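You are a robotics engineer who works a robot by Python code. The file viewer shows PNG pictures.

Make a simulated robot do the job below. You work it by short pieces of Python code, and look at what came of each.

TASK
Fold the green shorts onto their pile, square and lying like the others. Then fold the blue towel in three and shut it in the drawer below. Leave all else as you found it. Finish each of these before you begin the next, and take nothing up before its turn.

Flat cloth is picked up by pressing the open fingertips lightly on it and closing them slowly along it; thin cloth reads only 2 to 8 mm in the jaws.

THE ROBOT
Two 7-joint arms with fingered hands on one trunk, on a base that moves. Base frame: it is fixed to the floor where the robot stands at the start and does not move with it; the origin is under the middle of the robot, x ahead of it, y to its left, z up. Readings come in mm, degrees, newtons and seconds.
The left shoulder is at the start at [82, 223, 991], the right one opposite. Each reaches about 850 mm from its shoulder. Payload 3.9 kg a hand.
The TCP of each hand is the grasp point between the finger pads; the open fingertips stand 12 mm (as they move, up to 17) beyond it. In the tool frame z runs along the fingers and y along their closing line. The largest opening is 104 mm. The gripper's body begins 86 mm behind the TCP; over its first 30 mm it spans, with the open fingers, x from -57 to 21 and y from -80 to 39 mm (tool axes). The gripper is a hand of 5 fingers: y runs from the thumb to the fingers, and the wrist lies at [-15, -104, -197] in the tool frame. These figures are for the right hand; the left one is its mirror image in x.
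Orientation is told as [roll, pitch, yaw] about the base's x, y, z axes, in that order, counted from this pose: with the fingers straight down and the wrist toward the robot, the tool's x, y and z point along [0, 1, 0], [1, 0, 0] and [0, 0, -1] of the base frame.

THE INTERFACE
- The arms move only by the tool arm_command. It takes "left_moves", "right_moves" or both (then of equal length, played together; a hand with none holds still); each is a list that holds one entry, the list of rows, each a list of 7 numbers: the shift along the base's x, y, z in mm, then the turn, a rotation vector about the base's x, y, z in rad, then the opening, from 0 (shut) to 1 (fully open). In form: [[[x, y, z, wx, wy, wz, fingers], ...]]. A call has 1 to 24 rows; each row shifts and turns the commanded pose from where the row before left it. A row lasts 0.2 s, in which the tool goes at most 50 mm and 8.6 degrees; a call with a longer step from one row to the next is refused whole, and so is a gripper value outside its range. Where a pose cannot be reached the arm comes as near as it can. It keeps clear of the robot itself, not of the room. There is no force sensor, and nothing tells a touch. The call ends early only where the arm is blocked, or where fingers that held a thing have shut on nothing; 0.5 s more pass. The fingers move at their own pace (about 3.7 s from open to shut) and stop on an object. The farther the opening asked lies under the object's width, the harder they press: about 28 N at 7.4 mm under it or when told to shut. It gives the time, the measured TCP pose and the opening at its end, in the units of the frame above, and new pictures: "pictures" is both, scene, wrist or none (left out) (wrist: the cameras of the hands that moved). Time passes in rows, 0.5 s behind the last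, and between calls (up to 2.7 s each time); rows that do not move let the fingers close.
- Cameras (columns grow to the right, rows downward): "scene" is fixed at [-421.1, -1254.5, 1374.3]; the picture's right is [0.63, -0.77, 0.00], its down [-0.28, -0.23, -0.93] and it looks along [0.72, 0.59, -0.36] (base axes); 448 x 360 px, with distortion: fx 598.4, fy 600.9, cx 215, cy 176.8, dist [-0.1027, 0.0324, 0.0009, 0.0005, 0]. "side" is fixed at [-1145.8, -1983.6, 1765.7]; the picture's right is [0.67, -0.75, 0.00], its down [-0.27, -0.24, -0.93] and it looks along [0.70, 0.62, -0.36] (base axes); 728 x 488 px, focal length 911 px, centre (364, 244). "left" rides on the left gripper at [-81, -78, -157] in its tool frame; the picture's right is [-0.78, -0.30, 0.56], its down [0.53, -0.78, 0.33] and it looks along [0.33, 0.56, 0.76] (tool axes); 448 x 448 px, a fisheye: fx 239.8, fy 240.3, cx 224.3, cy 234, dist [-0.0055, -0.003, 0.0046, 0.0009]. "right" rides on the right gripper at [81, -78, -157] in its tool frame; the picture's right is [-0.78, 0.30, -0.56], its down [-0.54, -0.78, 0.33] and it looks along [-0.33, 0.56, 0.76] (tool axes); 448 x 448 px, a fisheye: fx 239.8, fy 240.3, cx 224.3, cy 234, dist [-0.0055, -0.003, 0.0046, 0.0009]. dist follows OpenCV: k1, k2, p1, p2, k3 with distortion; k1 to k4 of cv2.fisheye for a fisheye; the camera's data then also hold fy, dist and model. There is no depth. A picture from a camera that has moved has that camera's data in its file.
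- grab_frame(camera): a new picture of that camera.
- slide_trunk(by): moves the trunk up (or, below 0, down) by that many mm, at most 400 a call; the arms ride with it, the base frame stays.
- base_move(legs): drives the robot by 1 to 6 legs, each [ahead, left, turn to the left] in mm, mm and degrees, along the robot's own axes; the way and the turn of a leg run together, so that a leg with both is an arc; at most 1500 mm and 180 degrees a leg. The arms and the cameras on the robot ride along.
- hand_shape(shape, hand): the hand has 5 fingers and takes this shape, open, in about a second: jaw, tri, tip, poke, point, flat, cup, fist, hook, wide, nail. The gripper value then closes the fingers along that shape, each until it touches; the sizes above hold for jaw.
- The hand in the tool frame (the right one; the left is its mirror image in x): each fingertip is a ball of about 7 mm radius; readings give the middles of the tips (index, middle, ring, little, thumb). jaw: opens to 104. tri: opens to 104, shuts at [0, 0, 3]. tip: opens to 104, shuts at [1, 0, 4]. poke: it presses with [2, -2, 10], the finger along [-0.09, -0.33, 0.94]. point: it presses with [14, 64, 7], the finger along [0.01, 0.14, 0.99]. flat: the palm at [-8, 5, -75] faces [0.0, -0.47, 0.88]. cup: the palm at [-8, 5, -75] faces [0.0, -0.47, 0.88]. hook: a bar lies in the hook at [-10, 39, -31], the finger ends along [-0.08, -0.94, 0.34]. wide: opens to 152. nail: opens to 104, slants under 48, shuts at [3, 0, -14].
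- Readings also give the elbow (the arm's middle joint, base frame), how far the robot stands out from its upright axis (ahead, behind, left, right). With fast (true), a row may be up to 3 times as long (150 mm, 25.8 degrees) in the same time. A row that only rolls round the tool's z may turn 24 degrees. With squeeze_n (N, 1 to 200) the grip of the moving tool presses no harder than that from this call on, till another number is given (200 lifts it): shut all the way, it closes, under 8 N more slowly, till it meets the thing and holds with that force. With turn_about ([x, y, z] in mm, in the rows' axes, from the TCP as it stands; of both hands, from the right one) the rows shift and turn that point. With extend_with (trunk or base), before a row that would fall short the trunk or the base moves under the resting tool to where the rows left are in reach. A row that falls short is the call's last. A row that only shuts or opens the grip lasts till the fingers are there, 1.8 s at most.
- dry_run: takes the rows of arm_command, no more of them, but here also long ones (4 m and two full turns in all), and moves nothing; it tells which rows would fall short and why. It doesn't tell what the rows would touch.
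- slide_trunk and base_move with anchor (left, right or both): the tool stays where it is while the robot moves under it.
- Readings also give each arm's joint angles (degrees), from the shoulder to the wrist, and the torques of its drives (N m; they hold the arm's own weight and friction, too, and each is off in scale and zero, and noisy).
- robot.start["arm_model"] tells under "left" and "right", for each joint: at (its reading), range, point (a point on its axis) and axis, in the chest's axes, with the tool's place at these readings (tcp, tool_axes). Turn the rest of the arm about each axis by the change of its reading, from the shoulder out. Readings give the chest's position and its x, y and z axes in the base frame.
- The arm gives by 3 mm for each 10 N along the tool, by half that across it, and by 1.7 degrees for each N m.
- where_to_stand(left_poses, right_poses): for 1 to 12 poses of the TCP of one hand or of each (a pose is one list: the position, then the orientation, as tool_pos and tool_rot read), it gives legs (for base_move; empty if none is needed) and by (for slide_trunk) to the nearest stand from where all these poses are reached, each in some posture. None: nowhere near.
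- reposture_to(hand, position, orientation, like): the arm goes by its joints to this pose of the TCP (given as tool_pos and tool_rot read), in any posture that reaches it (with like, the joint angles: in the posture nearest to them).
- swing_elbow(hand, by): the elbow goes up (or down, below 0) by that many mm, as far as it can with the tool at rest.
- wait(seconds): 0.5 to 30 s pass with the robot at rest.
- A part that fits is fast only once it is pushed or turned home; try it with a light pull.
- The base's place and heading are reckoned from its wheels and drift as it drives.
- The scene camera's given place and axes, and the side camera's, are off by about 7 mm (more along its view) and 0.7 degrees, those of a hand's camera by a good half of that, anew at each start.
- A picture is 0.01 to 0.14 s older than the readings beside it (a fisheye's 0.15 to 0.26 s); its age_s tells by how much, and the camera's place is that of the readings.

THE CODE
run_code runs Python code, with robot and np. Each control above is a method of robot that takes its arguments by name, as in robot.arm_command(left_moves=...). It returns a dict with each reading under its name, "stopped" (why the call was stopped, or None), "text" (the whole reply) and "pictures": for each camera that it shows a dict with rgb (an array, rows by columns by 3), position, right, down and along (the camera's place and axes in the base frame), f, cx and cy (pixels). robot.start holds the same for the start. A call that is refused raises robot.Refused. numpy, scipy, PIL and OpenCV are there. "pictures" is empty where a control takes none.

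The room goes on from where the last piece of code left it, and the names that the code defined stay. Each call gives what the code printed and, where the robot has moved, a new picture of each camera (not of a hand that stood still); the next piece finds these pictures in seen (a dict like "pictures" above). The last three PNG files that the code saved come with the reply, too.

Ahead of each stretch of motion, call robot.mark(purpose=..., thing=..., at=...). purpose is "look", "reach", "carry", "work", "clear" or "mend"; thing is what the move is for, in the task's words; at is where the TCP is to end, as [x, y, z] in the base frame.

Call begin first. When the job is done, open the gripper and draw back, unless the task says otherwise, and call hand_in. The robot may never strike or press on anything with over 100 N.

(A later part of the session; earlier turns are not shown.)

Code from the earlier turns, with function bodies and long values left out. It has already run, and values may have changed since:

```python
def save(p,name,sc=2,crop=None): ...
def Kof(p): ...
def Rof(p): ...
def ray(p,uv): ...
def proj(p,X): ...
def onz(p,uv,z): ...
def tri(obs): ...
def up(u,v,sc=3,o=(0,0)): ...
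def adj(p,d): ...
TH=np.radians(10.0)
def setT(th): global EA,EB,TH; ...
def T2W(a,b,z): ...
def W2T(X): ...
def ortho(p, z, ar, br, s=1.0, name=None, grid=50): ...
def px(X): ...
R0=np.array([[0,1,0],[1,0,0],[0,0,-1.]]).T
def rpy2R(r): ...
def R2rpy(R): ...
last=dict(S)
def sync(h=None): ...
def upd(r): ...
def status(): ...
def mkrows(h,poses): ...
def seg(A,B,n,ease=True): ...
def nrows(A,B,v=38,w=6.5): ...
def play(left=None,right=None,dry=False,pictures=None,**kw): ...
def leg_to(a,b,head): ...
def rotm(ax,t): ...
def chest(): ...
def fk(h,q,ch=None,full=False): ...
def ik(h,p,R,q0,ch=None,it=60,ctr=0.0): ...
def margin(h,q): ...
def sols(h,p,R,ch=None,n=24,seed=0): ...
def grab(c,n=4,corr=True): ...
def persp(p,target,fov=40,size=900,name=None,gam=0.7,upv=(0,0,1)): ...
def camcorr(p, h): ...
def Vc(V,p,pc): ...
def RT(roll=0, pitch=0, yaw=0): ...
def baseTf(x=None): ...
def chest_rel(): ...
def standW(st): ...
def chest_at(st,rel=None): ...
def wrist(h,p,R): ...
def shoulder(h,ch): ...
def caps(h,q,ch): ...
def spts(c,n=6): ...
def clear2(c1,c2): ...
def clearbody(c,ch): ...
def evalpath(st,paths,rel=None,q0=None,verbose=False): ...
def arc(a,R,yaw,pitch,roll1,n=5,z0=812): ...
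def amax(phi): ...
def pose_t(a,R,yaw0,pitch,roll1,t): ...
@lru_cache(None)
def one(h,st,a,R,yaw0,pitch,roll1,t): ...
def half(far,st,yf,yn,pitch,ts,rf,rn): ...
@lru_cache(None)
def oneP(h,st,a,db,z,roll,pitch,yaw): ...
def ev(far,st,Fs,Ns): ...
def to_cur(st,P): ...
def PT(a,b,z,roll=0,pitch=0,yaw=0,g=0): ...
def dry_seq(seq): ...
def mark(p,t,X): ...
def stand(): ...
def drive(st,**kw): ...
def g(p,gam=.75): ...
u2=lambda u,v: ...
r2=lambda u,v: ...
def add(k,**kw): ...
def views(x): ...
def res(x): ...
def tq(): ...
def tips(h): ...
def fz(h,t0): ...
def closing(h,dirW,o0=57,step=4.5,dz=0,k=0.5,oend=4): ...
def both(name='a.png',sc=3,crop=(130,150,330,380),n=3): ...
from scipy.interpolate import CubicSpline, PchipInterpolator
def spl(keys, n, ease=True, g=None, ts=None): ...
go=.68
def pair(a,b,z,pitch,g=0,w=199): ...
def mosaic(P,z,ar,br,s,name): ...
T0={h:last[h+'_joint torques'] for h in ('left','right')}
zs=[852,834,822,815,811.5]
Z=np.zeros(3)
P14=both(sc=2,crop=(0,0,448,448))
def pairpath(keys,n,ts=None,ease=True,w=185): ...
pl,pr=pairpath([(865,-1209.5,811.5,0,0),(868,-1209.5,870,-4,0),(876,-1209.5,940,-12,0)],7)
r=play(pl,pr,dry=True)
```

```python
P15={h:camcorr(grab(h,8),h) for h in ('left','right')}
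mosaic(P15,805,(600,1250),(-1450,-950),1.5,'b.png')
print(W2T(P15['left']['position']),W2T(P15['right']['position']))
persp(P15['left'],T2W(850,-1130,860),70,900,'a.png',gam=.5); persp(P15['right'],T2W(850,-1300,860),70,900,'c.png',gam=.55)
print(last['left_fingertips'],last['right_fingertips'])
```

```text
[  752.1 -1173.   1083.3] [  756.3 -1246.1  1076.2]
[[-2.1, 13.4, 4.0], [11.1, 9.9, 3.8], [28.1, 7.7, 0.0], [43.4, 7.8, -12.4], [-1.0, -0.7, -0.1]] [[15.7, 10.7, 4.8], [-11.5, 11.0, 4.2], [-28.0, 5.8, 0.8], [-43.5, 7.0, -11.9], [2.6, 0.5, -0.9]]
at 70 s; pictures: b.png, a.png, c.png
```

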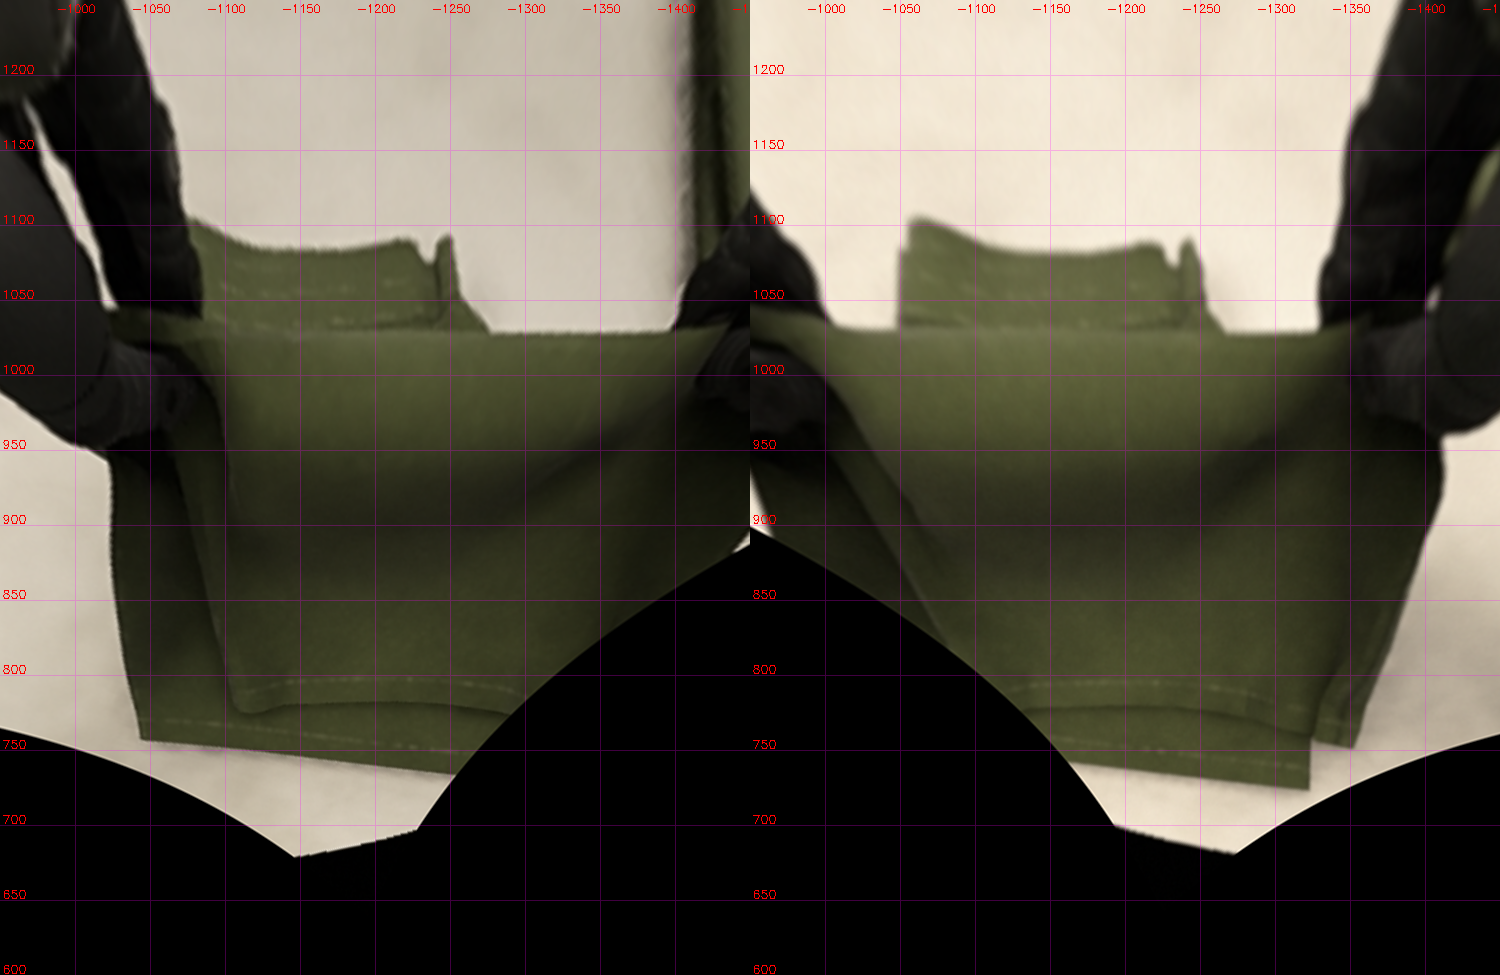

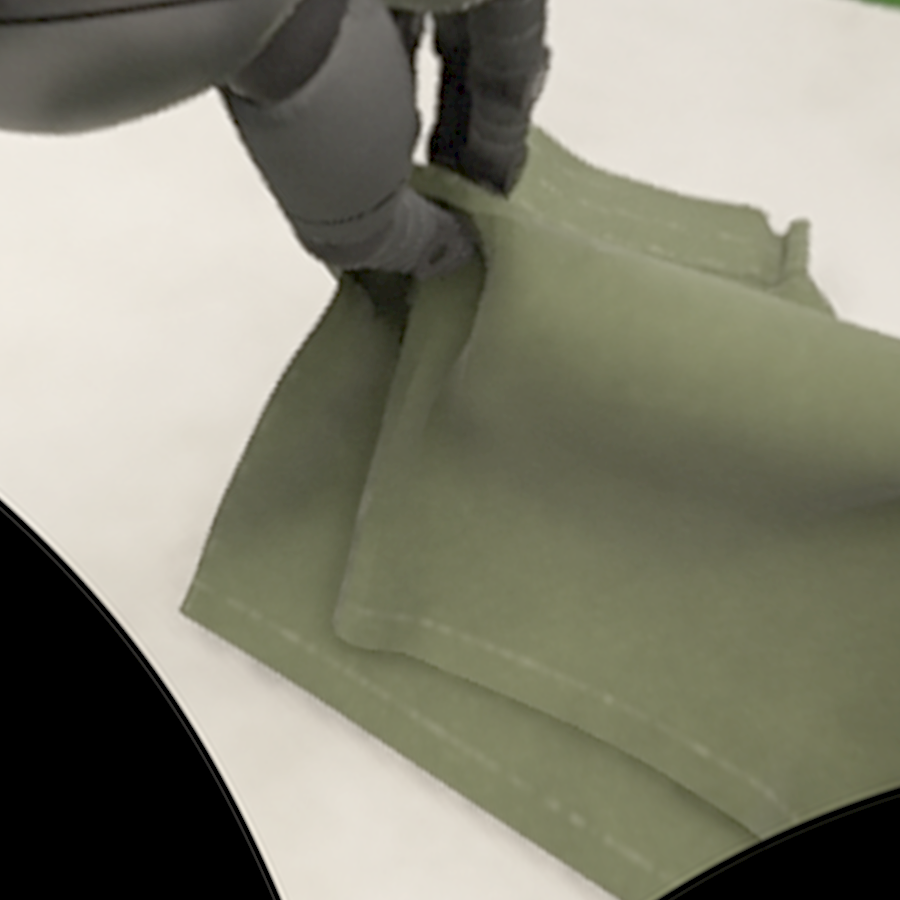

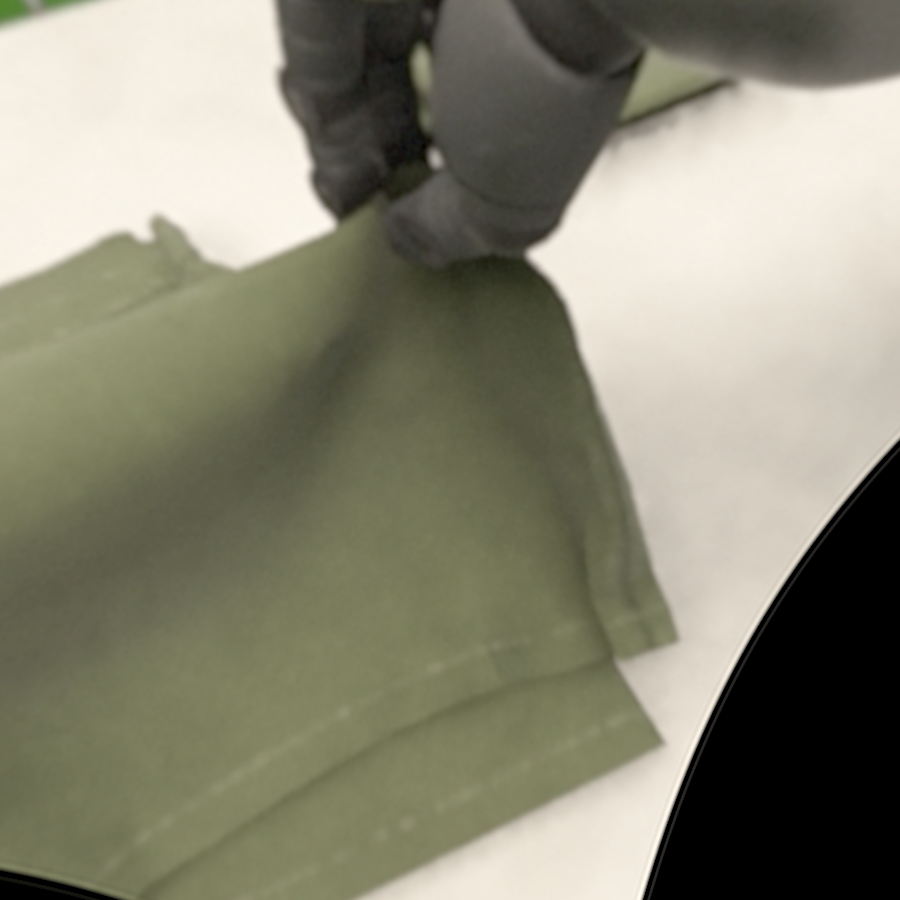

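```python
kr=[(876,-1302,940,5,-12,10,0.05),(876,-1301,934,6,-11,11,.42),(876,-1294,906,8,-9,13,.68),(876,-1286,872,9,-8,14,.76)]
pr=spl(kr,15,ease=False,ts=[0,7/15,11/15,1]); pr[0][2]=.14; pr[1][2]=max(pr[1][2],.18)
print([round(p[2],2) for p in pr])
r=play(None,pr,dry=True)
if 'every row is in reach' in r['text']:
    mark('mend','green shorts',pr[-1][0]); play(None,pr); status(); P16=both(sc=2,crop=(0,0,448,448)); mosaic(P16,805,(600,1250),(-1450,-950),1.5,'b.png')
```

```text
[0.14, 0.18, np.float64(0.2), np.float64(0.25), np.float64(0.31), np.float64(0.36), np.float64(0.42), np.float64(0.49), np.float64(0.56), np.float64(0.63), np.float64(0.68), np.float64(0.71), np.float64(0.74), np.float64(0.75), np.float64(0.76)]
every row is in reach
right fingertips at the last pose, as now bent (base frame): [[1096.0, -1103.0, 870.0], [1103.0, -1122.0, 868.0], [1101.0, -1138.0, 870.0], [1107.0, -1152.0, 880.0], [1090.0, -1116.0, 875.0]]
left T [  875.7 -1116.6   940.3] cmdT [  876. -1117.   940.] rot [-2.8, -12.7, 0.9] open 6.9 q [130.4, 36.5, -95.3, 120.8, 68.1, -63.4, 71.2] elb [ 603.  -795.8 1111. ]
right T [  875.1 -1286.    872.6] cmdT [  876. -1286.   872.] rot [6.8, -10.1, 22.7] open 78.2 q [120.3, 53.4, -93.4, 140.2, 55.7, -82.9, 94.2] elb [  788.8 -1654.1  1049. ]
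base T [  388.1 -1271.7] 25.2 chest [  433.1 -1259.   1001.5] trunk [-124.0, 267.0] t 73.7 stopped None
at 74 s; pictures: scene, right, side, a.png, b.png
```

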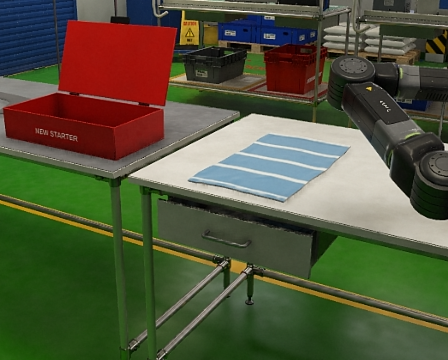

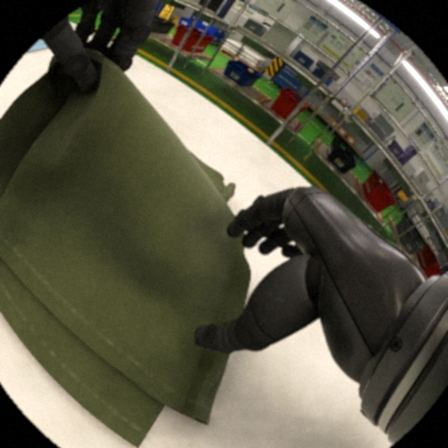

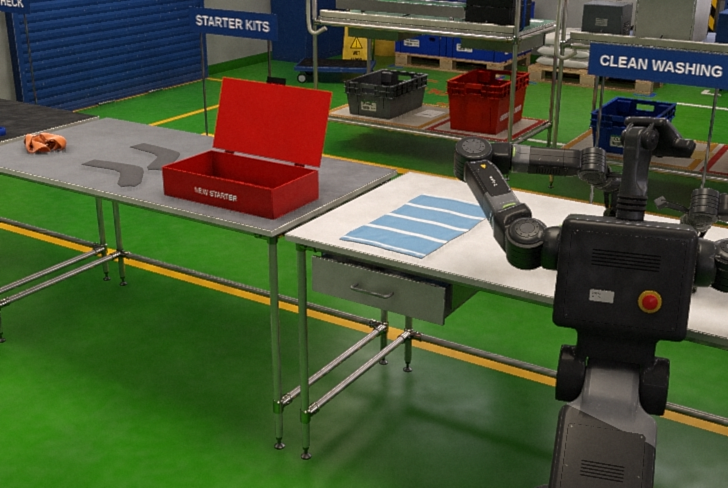

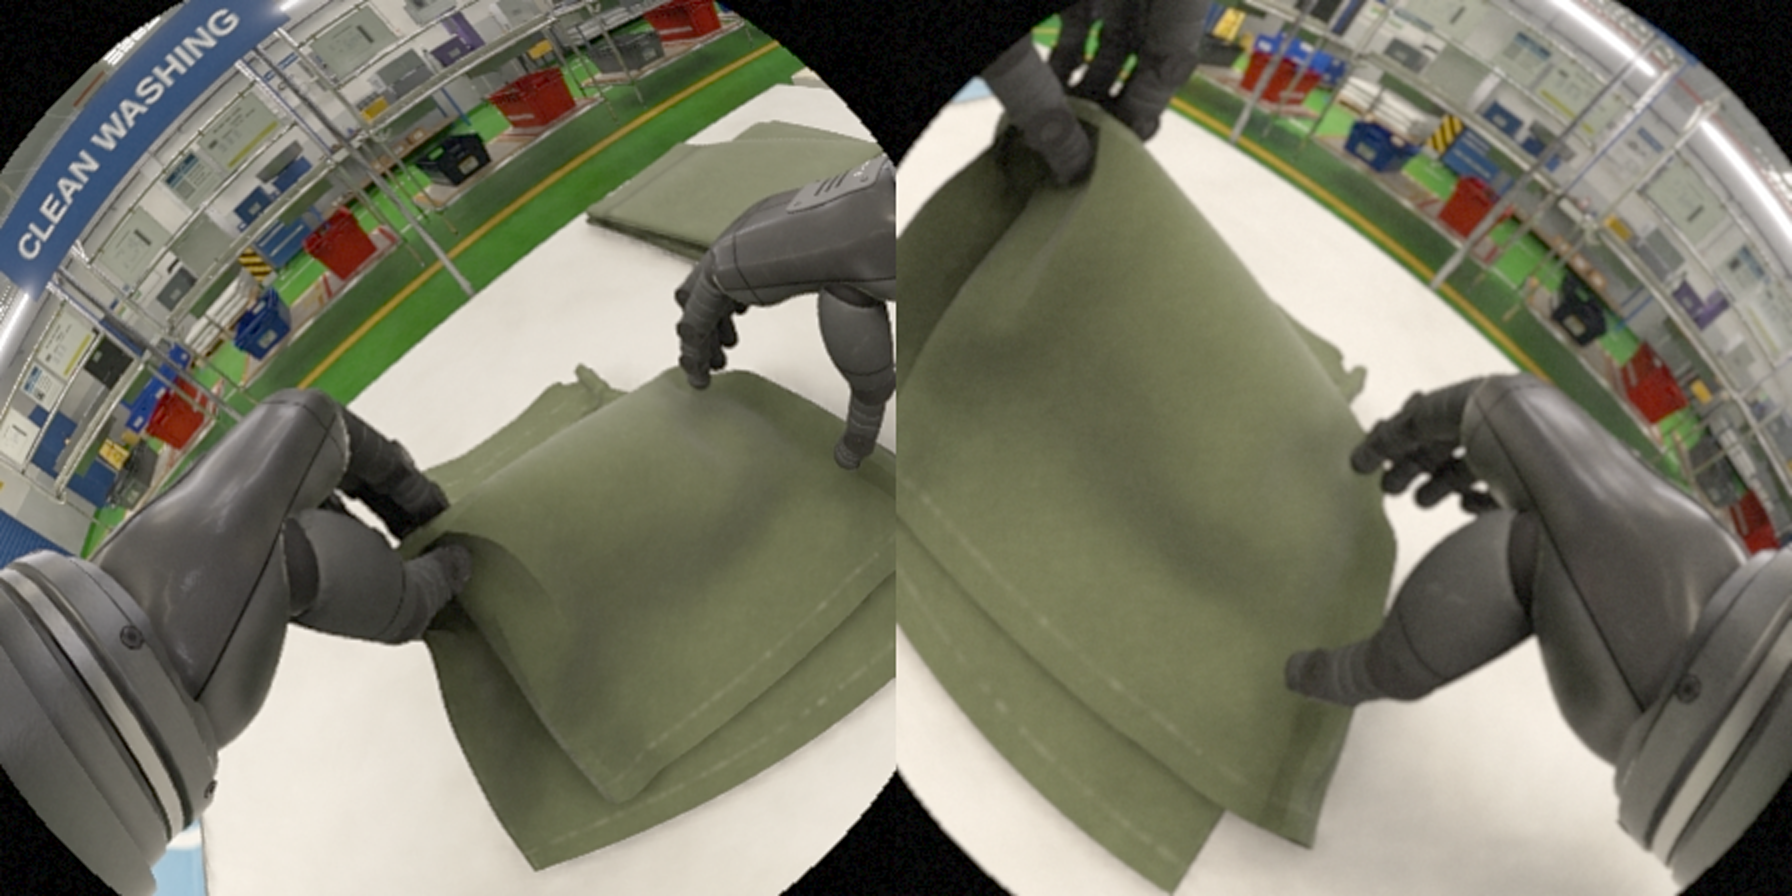

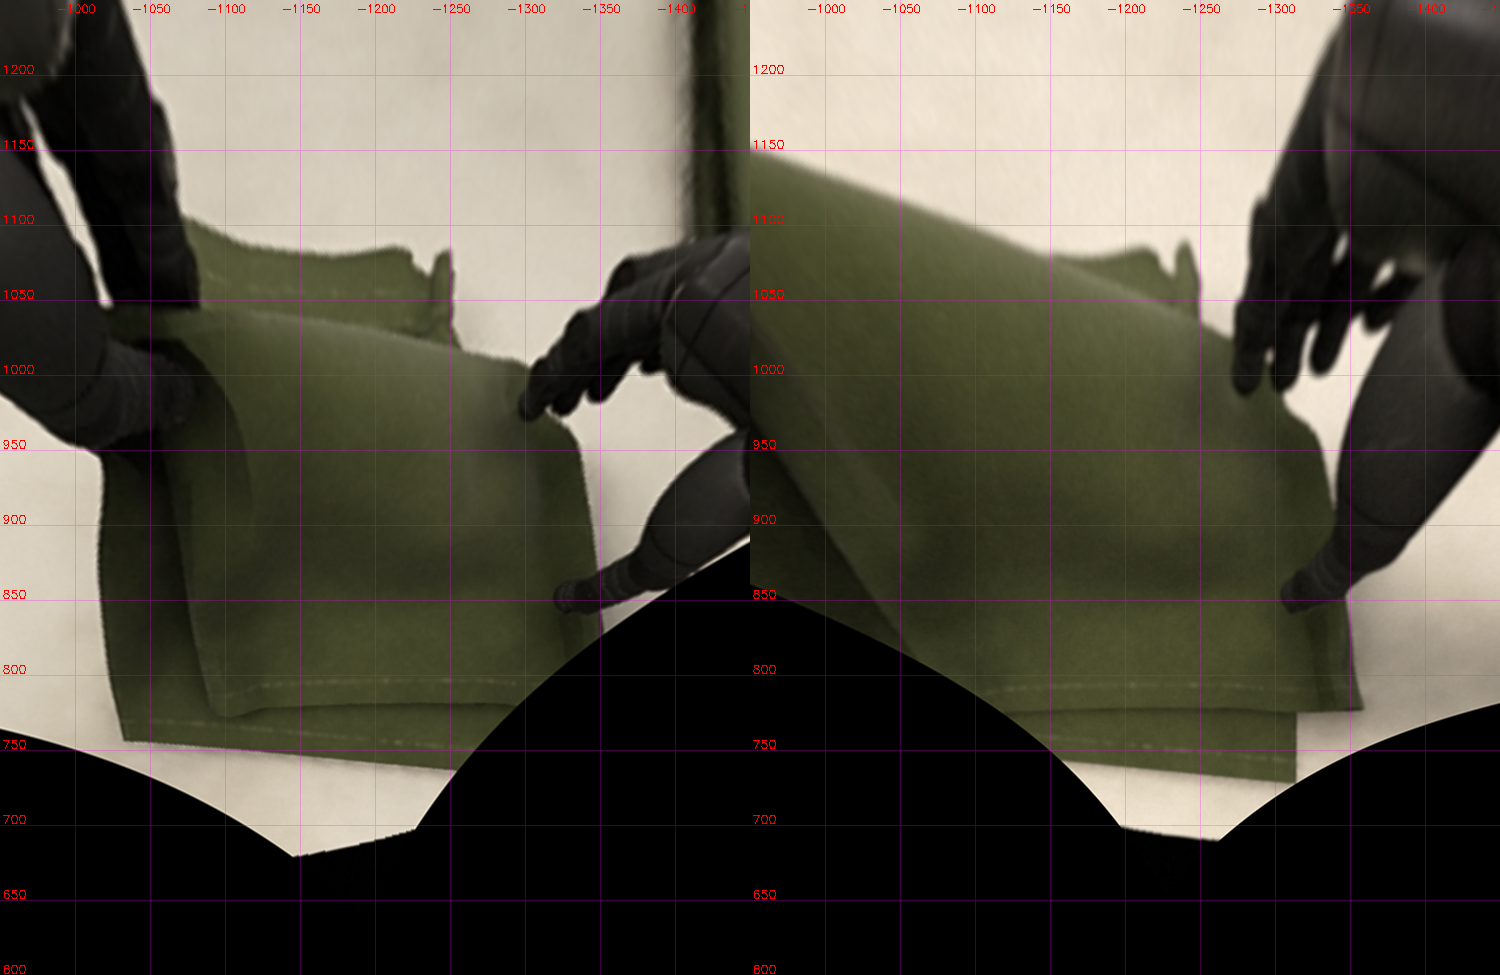

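```python
def PT2(a,b,z,roll=0,pitch=0,yaw=0,g=0):
    return [T2W(a,b,z),rotm([0,0,1],TH)@rotm([0,1,0],np.radians(pitch))@rotm([1,0,0],np.radians(roll))@rotm([0,0,1],np.radians(yaw))@R0,g]
WR,WY=7,19
def pair(a,b,z,pitch,g=0,w=128,dz=0): return PT2(a,b+w/2,z-dz/2,-WR,pitch,-WY,g),PT2(a,b-w/2,z+dz/2,WR,pitch,WY,g)
s1=stand()
for s3 in [(425,-1515,0),(405,-1515,0)]:
  seq=[(s1,*pair(*k)) for k in [(1033,-1152,900,0),(1033,-1152,812,0),(1000,-1152,1000,-25),(950,-1152,1150,-45),(950,-1152,1300,-60)]]
  seq+=[(s3,*pair(*k)) for k in [(1100,-1515,1300,-60),(1250,-1515,1265,-60),(1130,-1515,1170,-50),(1020,-1515,1050,-35),(1120,-1515,945,-30),(1230,-1515,848,-30),(1270,-1515,850,-38)]]
  r=dry_seq(seq)
```

```text
every row is in reach
every row is in reach
at 74 s; pictures: scene, side
```

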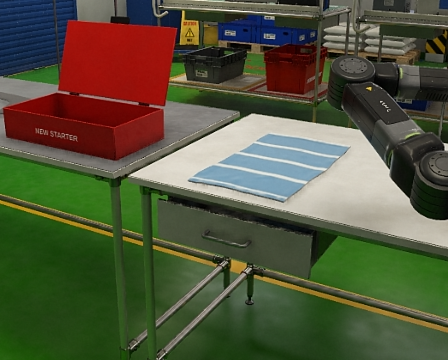

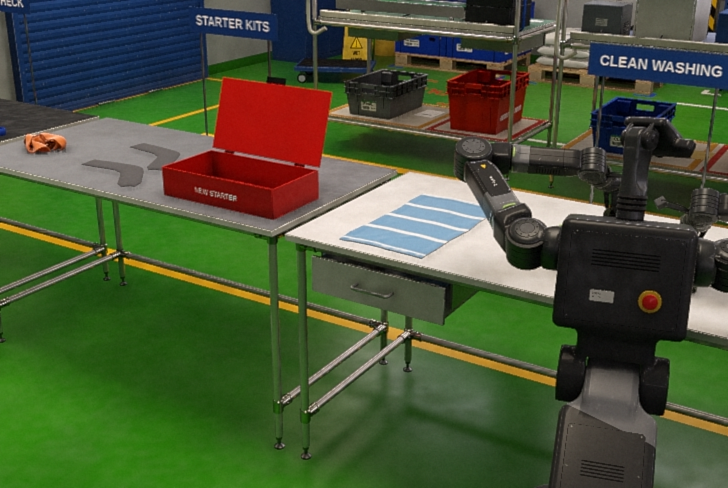

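```python
def spl2(keys,n,ease=True,ts=None):
    K=np.array(keys,float); t=np.linspace(0,1,len(K)) if ts is None else np.array(ts,float)
    f=PchipInterpolator(t,K); u=np.arange(1,n+1)/n
    if ease: u=0.45*u+0.55*(3*u*u-2*u**3)
    return [PT2(*f(x)) for x in u]
def fixg(path,g0):
    # no small openings or tiny changes near shut
    for p in path:
        if 0<p[2]<.13: p[2]=.13
    return path
go=.89
kl=[(876,-1117,940,-5,-12,-10,0),(862,-1117,895,-5,-14,-10,0),(848,-1117,848,-5,-16,-10,0),(846,-1117,850,-5,-14,-11,.3),(870,-1112,905,-6,-9,-13,.53),(960,-1098,912,-7,-3,-17,.75),(1033,-1088,880,-WR,0,-WY,go)]
pl=fixg(spl2(kl,23,ease=False,ts=np.array([0,2.5,5,10,14,18,23])/23),0)
kr=[(876,-1286,872,9,-8,14,.76),(880,-1290,905,9,-7,15,.8),(935,-1275,915,8,-4,17,go),(1000,-1240,905,7,-1,19,go),(1033,-1216,880,WR,0,WY,go)]
pr=spl2(kr,23,ts=[0,.2,.5,.8,1])
r=play(pl,pr,dry=True)
if 'every row is in reach' in r['text']:
    mark('mend','green shorts',pr[-1][0]); play(pl,pr); status(); P17=both(sc=2,crop=(0,0,448,448)); mosaic(P17,808,(750,1250),(-1400,-950),1.7,'b.png'); print(tips('left'),tips('right'))
```

```text
every row is in reach
left fingertips at the last pose, as now bent (base frame): [[1219.0, -897.0, 877.0], [1218.0, -883.0, 876.0], [1217.0, -865.0, 877.0], [1220.0, -849.0, 888.0], [1205.0, -893.0, 880.0]]
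right fingertips at the last pose, as now bent (base frame): [[1265.0, -990.0, 879.0], [1273.0, -1005.0, 877.0], [1283.0, -1020.0, 879.0], [1291.0, -1034.0, 892.0], [1187.0, -1041.0, 876.0]]
left T [ 1033.3 -1087.8   879.7] cmdT [ 1033. -1088.   880.] rot [-6.7, -2.3, -8.8] open 94.5 q [116.2, 21.5, -94.8, 72.5, 93.6, -53.4, 21.1] elb [ 678.7 -855.9 1054. ]
right T [ 1032.6 -1215.6   881.3] cmdT [ 1033. -1216.   880.] rot [6.7, -2.5, 29.0] open 91.3 q [117.6, 37.6, -93.6, 96.1, 70.1, -66.4, 62.4] elb [  830.4 -1573.1  1052. ]
base T [  388.1 -1271.7] 25.2 chest [  434.7 -1258.6  1001.1] trunk [-124.0, 267.0] t 78.7 stopped None
[[ 1083.1 -1111.2   878.1]
 [ 1087.1 -1094.8   876.4]
 [ 1092.9 -1078.8   877.4]
 [ 1097.  -1062.5   893.1]
 [  981.8 -1070.8   874.3]] [[ 1080.7 -1191.5   880. ]
 [ 1086.7 -1207.7   878.2]
 [ 1092.4 -1224.1   880.3]
 [ 1095.5 -1241.5   895.2]
 [  982.2 -1233.3   876. ]]
at 79 s; pictures: scene, right, left, side, a.png, b.png
```

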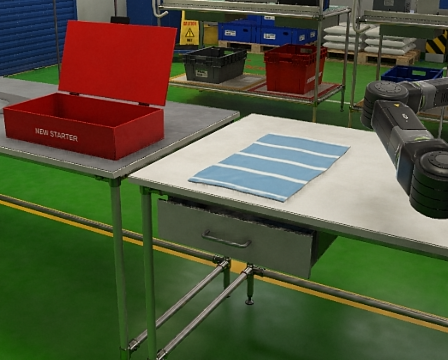

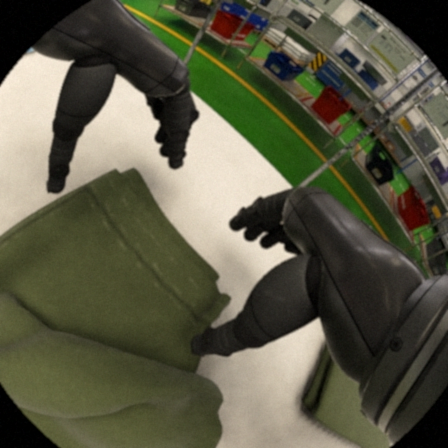

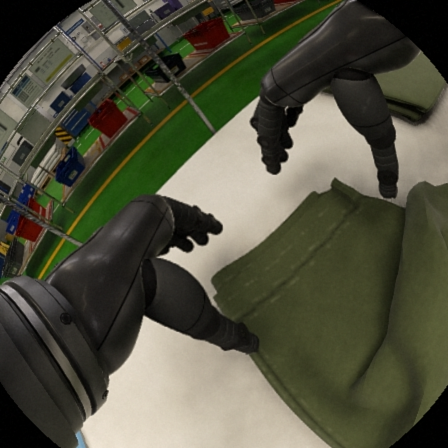

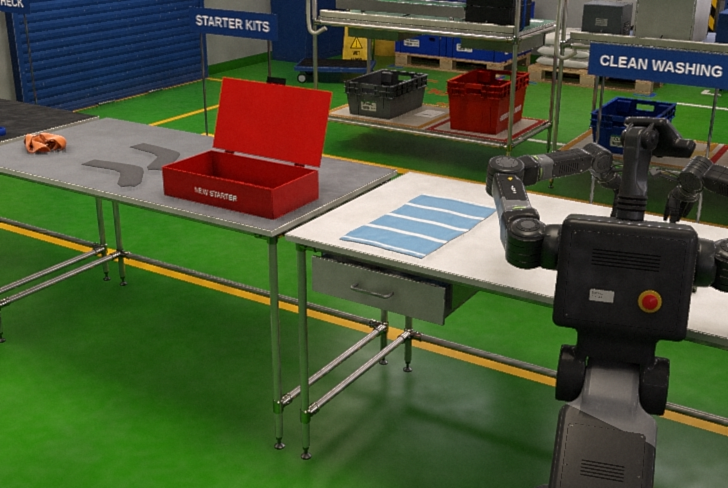

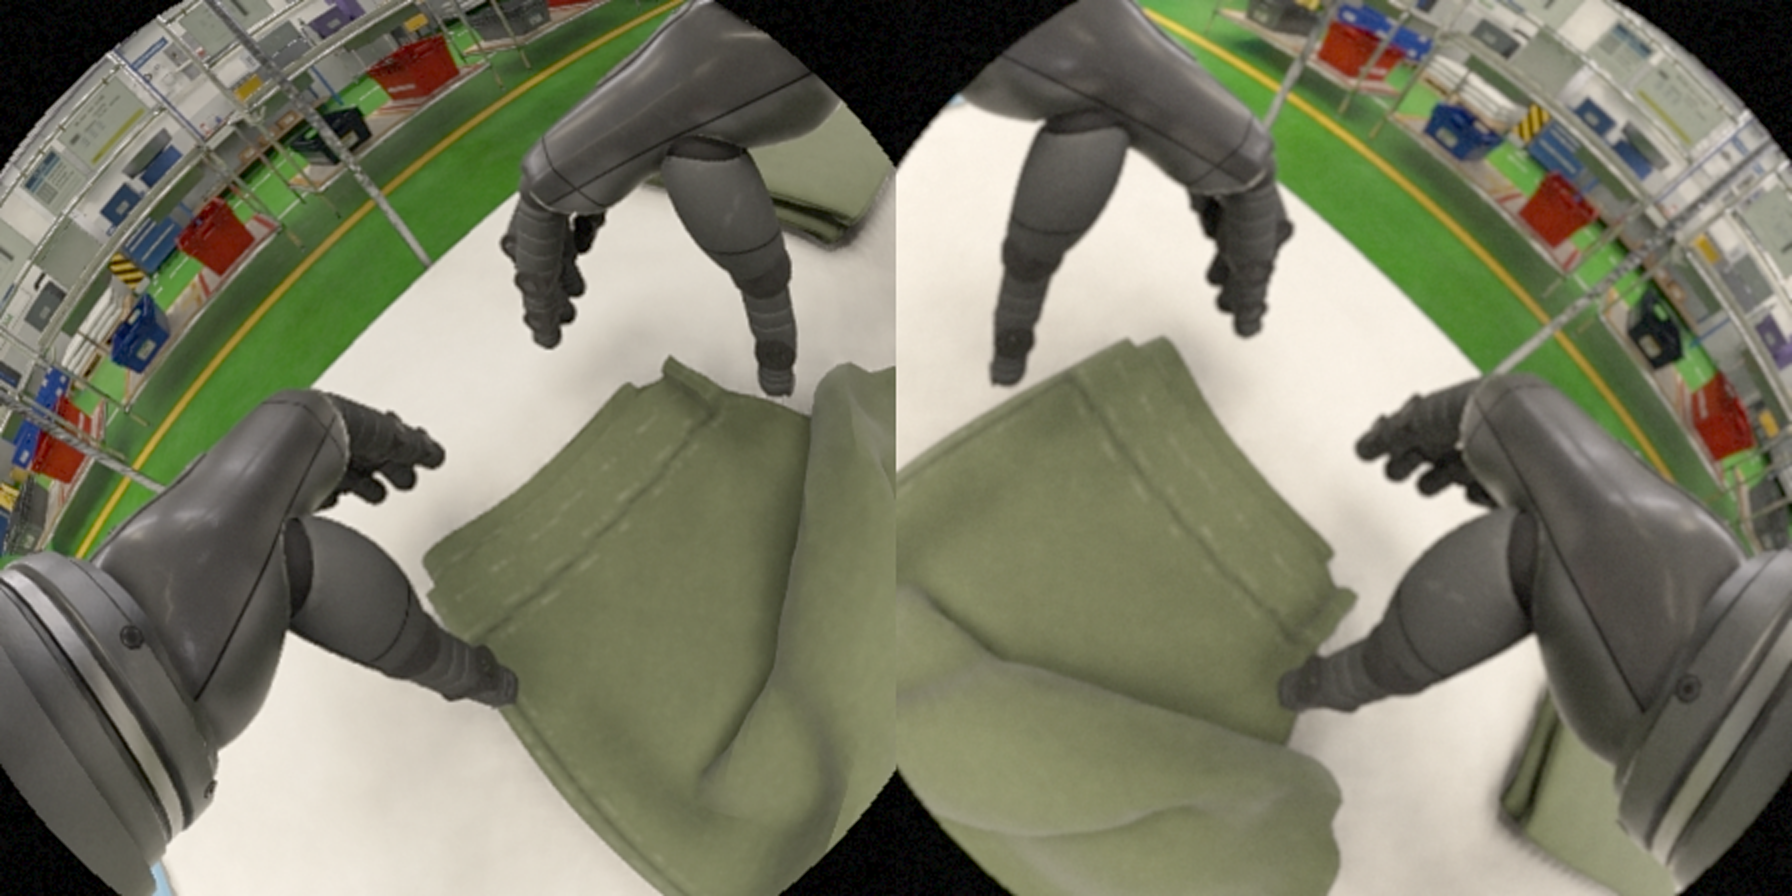

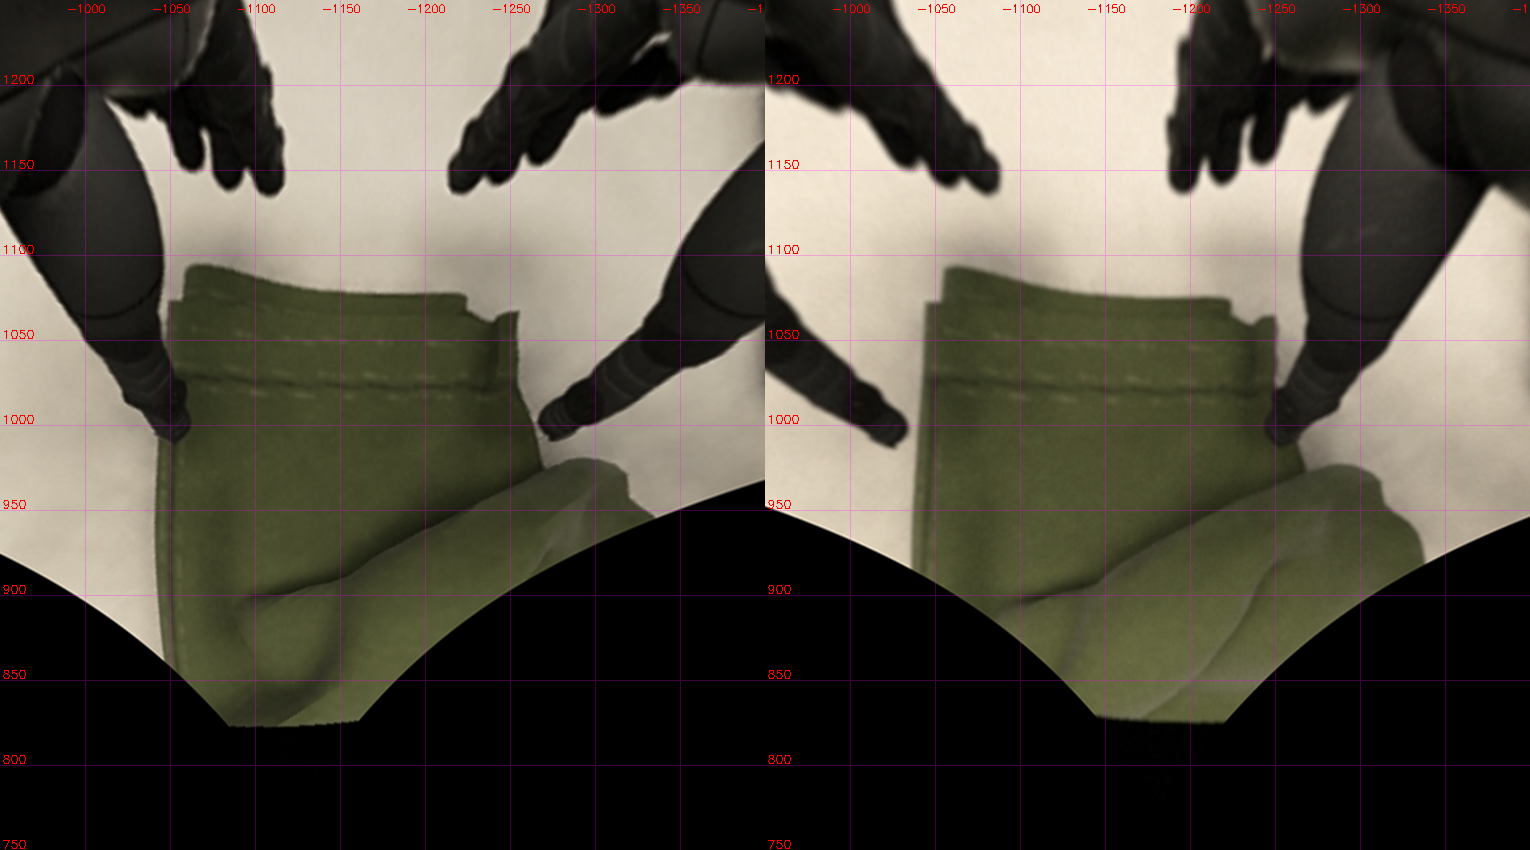

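```python
T0={h:last[h+'_joint torques'] for h in ('left','right')}
zs=[862,842,826,816,812]
Ps=[pair(1036,b,z,p,go,w=126) for b,z,p in zip([-1149,-1146,-1145,-1145,-1145],zs,[.5,1.2,2,2,2])]
pl,pr=[p[0] for p in Ps],[p[1] for p in Ps]
r=play(pl,pr,dry=True)
if 'every row is in reach' in r['text']:
    mark('mend','green shorts',pr[-1][0]); play(pl,pr); status()
    for h in ('left','right'): print(h,fz(h,T0[h])); print(tips(h))
    if all(2<fz(h,T0[h])[2]<14 for h in T0):
        play(closing('left',Z,o0=92.3),closing('right',Z,o0=92.3)); status()
        for h in ('left','right'): print(h,fz(h,T0[h])); print(tips(h))
    P18=both(sc=2,crop=(0,0,448,448))
```

```text
every row is in reach
left fingertips at the last pose, as now bent (base frame): [[1260.0, -900.0, 810.0], [1262.0, -883.0, 807.0], [1265.0, -866.0, 808.0], [1267.0, -849.0, 824.0], [1155.0, -877.0, 809.0]]
right fingertips at the last pose, as now bent (base frame): [[1273.0, -979.0, 810.0], [1281.0, -993.0, 808.0], [1290.0, -1008.0, 810.0], [1297.0, -1024.0, 825.0], [1182.0, -1036.0, 809.0]]
left T [ 1034.8 -1081.5   815.1] cmdT [ 1036. -1082.   812.] rot [-7.2, -0.1, -8.8] open 93.6 q [111.0, 20.9, -98.0, 70.8, 92.8, -49.1, 19.7] elb [ 684.4 -857.9 1025. ]
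right T [ 1035.2 -1207.7   814.3] cmdT [ 1036. -1208.   812.] rot [7.1, -0.4, 29.0] open 91.3 q [111.3, 36.0, -96.6, 94.2, 65.7, -61.5, 64.7] elb [  838.4 -1562.3  1023. ]
base T [  388.1 -1271.7] 25.2 chest [  433.2 -1258.8  1001.5] trunk [-124.0, 267.0] t 80.3 stopped None
left [-1.8  2.1  5. ]
[[ 1076.4 -1102.9   809.6]
 [ 1085.6 -1088.1   810.1]
 [ 1089.3 -1072.4   810.8]
 [ 1096.  -1055.1   824.4]
 [  988.4 -1066.5   810.8]]
right [2.  2.1 0.9]
[[ 1083.2 -1183.7   811.1]
 [ 1089.1 -1199.8   809.2]
 [ 1095.  -1216.2   811.2]
 [ 1098.6 -1233.5   826. ]
 [  984.7 -1225.5   811. ]]
at 80 s; pictures: scene, right, left, side, a.png
```

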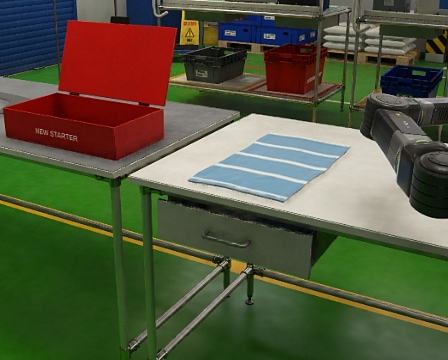

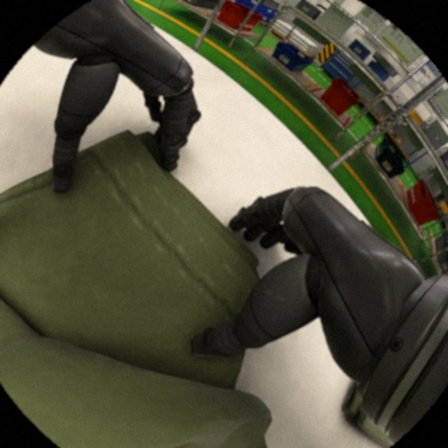

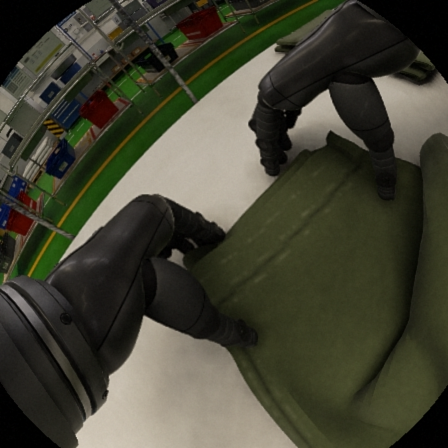

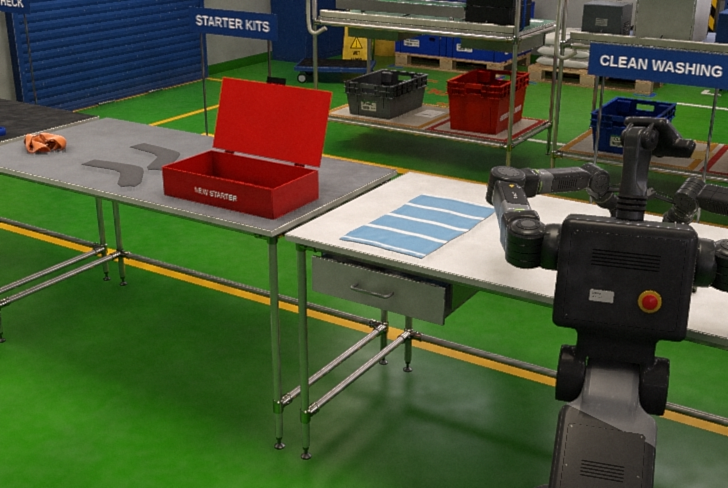

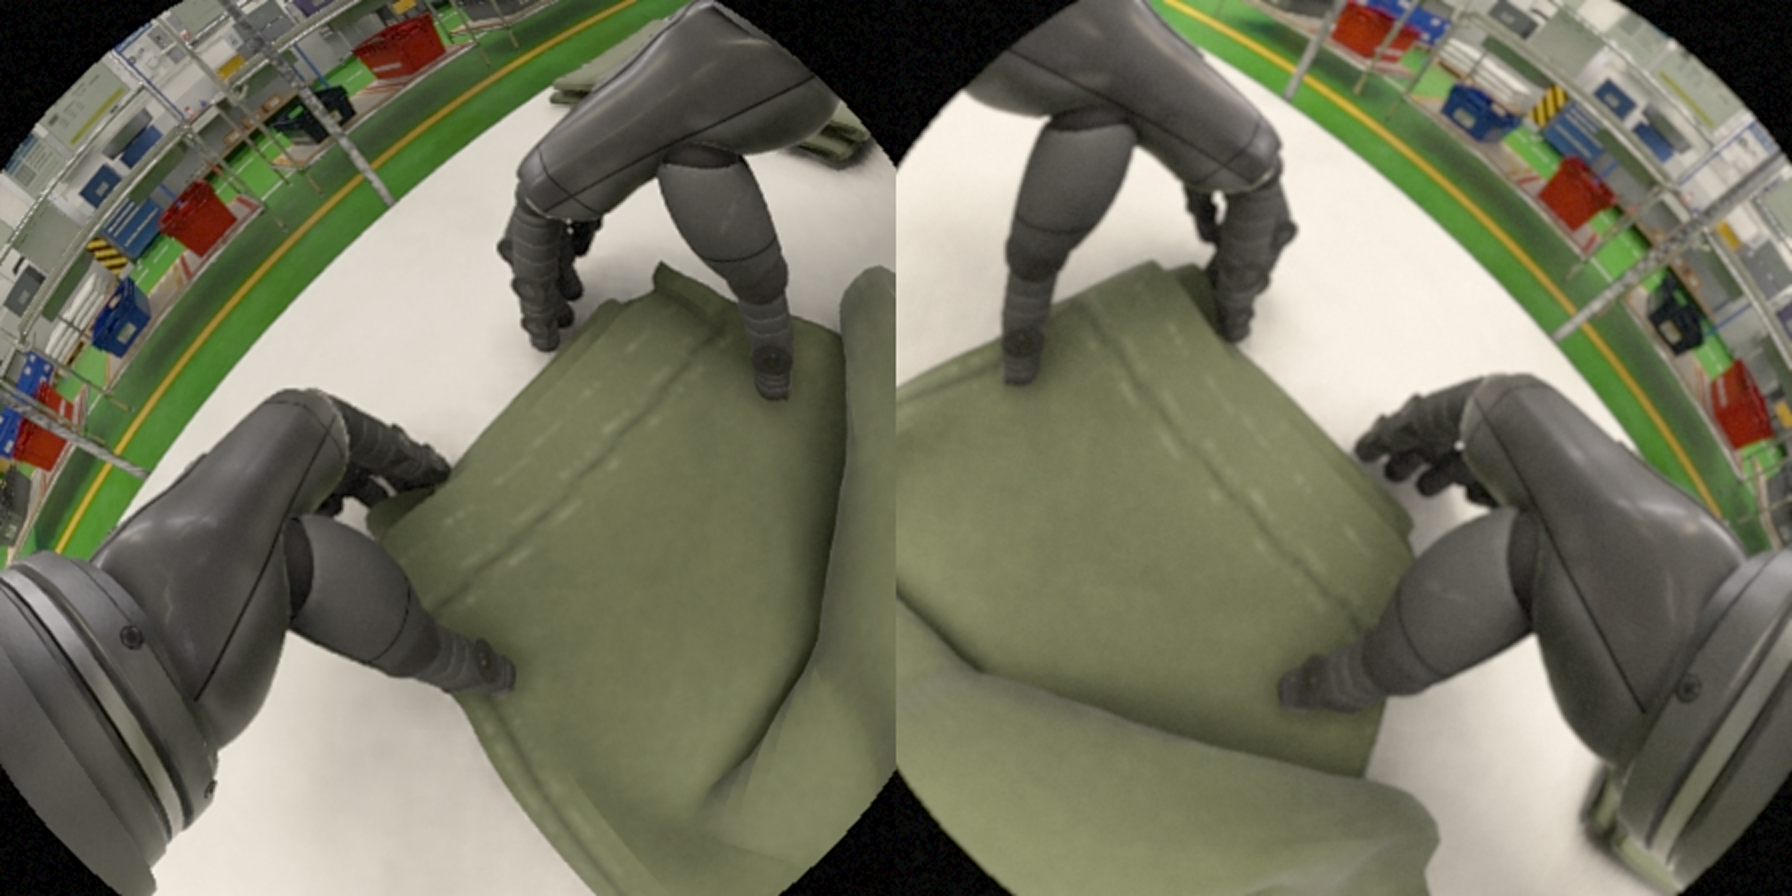

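```python
play(closing('left',Z,o0=92.3,dz=-.5),closing('right',Z,o0=92.3,dz=-1.8)); status()
for h in ('left','right'): print(h,fz(h,T0[h]),last[h+'_fingertips']); print(tips(h))
P18=both(sc=2,crop=(0,0,448,448))
```

```text
left T [ 1036.1 -1081.3   813.6] cmdT [ 1036.  -1082.    811.5] rot [-7.2, -0.5, -8.8] open 7.6 q [110.9, 21.0, -98.0, 71.0, 92.4, -48.7, 19.8] elb [ 684.6 -856.9 1024. ]
right T [ 1035.9 -1207.1   812.9] cmdT [ 1036.  -1208.    810.2] rot [7.2, -0.7, 29.1] open 9.7 q [111.1, 36.1, -96.5, 94.5, 65.2, -61.2, 65.0] elb [  838.3 -1563.3  1022. ]
base T [  388.2 -1271.7] 25.3 chest [  433.8 -1258.7  1001.3] trunk [-124.0, 267.0] t 95.0 stopped None
left [1.6 0.9 3.7] [[-9.5, 13.3, 4.2], [10.6, 10.0, 2.7], [28.7, 6.3, 0.1], [42.7, 7.8, -11.6], [-4.0, -5.0, 0.8]]
[[ 1045.5 -1095.1   810.7]
 [ 1048.8 -1074.9   809.7]
 [ 1051.2 -1056.4   810. ]
 [ 1057.5 -1042.4   819.8]
 [ 1030.  -1083.6   813.3]]
right [3.7 3.8 1.6] [[5.9, 13.9, 3.9], [-10.1, 11.3, 2.3], [-28.6, 8.8, -0.4], [-42.7, 10.1, -12.7], [2.8, -4.5, 0.3]]
[[ 1047.  -1196.6   809.9]
 [ 1049.8 -1212.6   809.5]
 [ 1053.6 -1231.1   809.8]
 [ 1059.8 -1245.4   820.3]
 [ 1030.7 -1205.9   812.9]]
at 95 s; pictures: scene, right, left, side, a.png
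```

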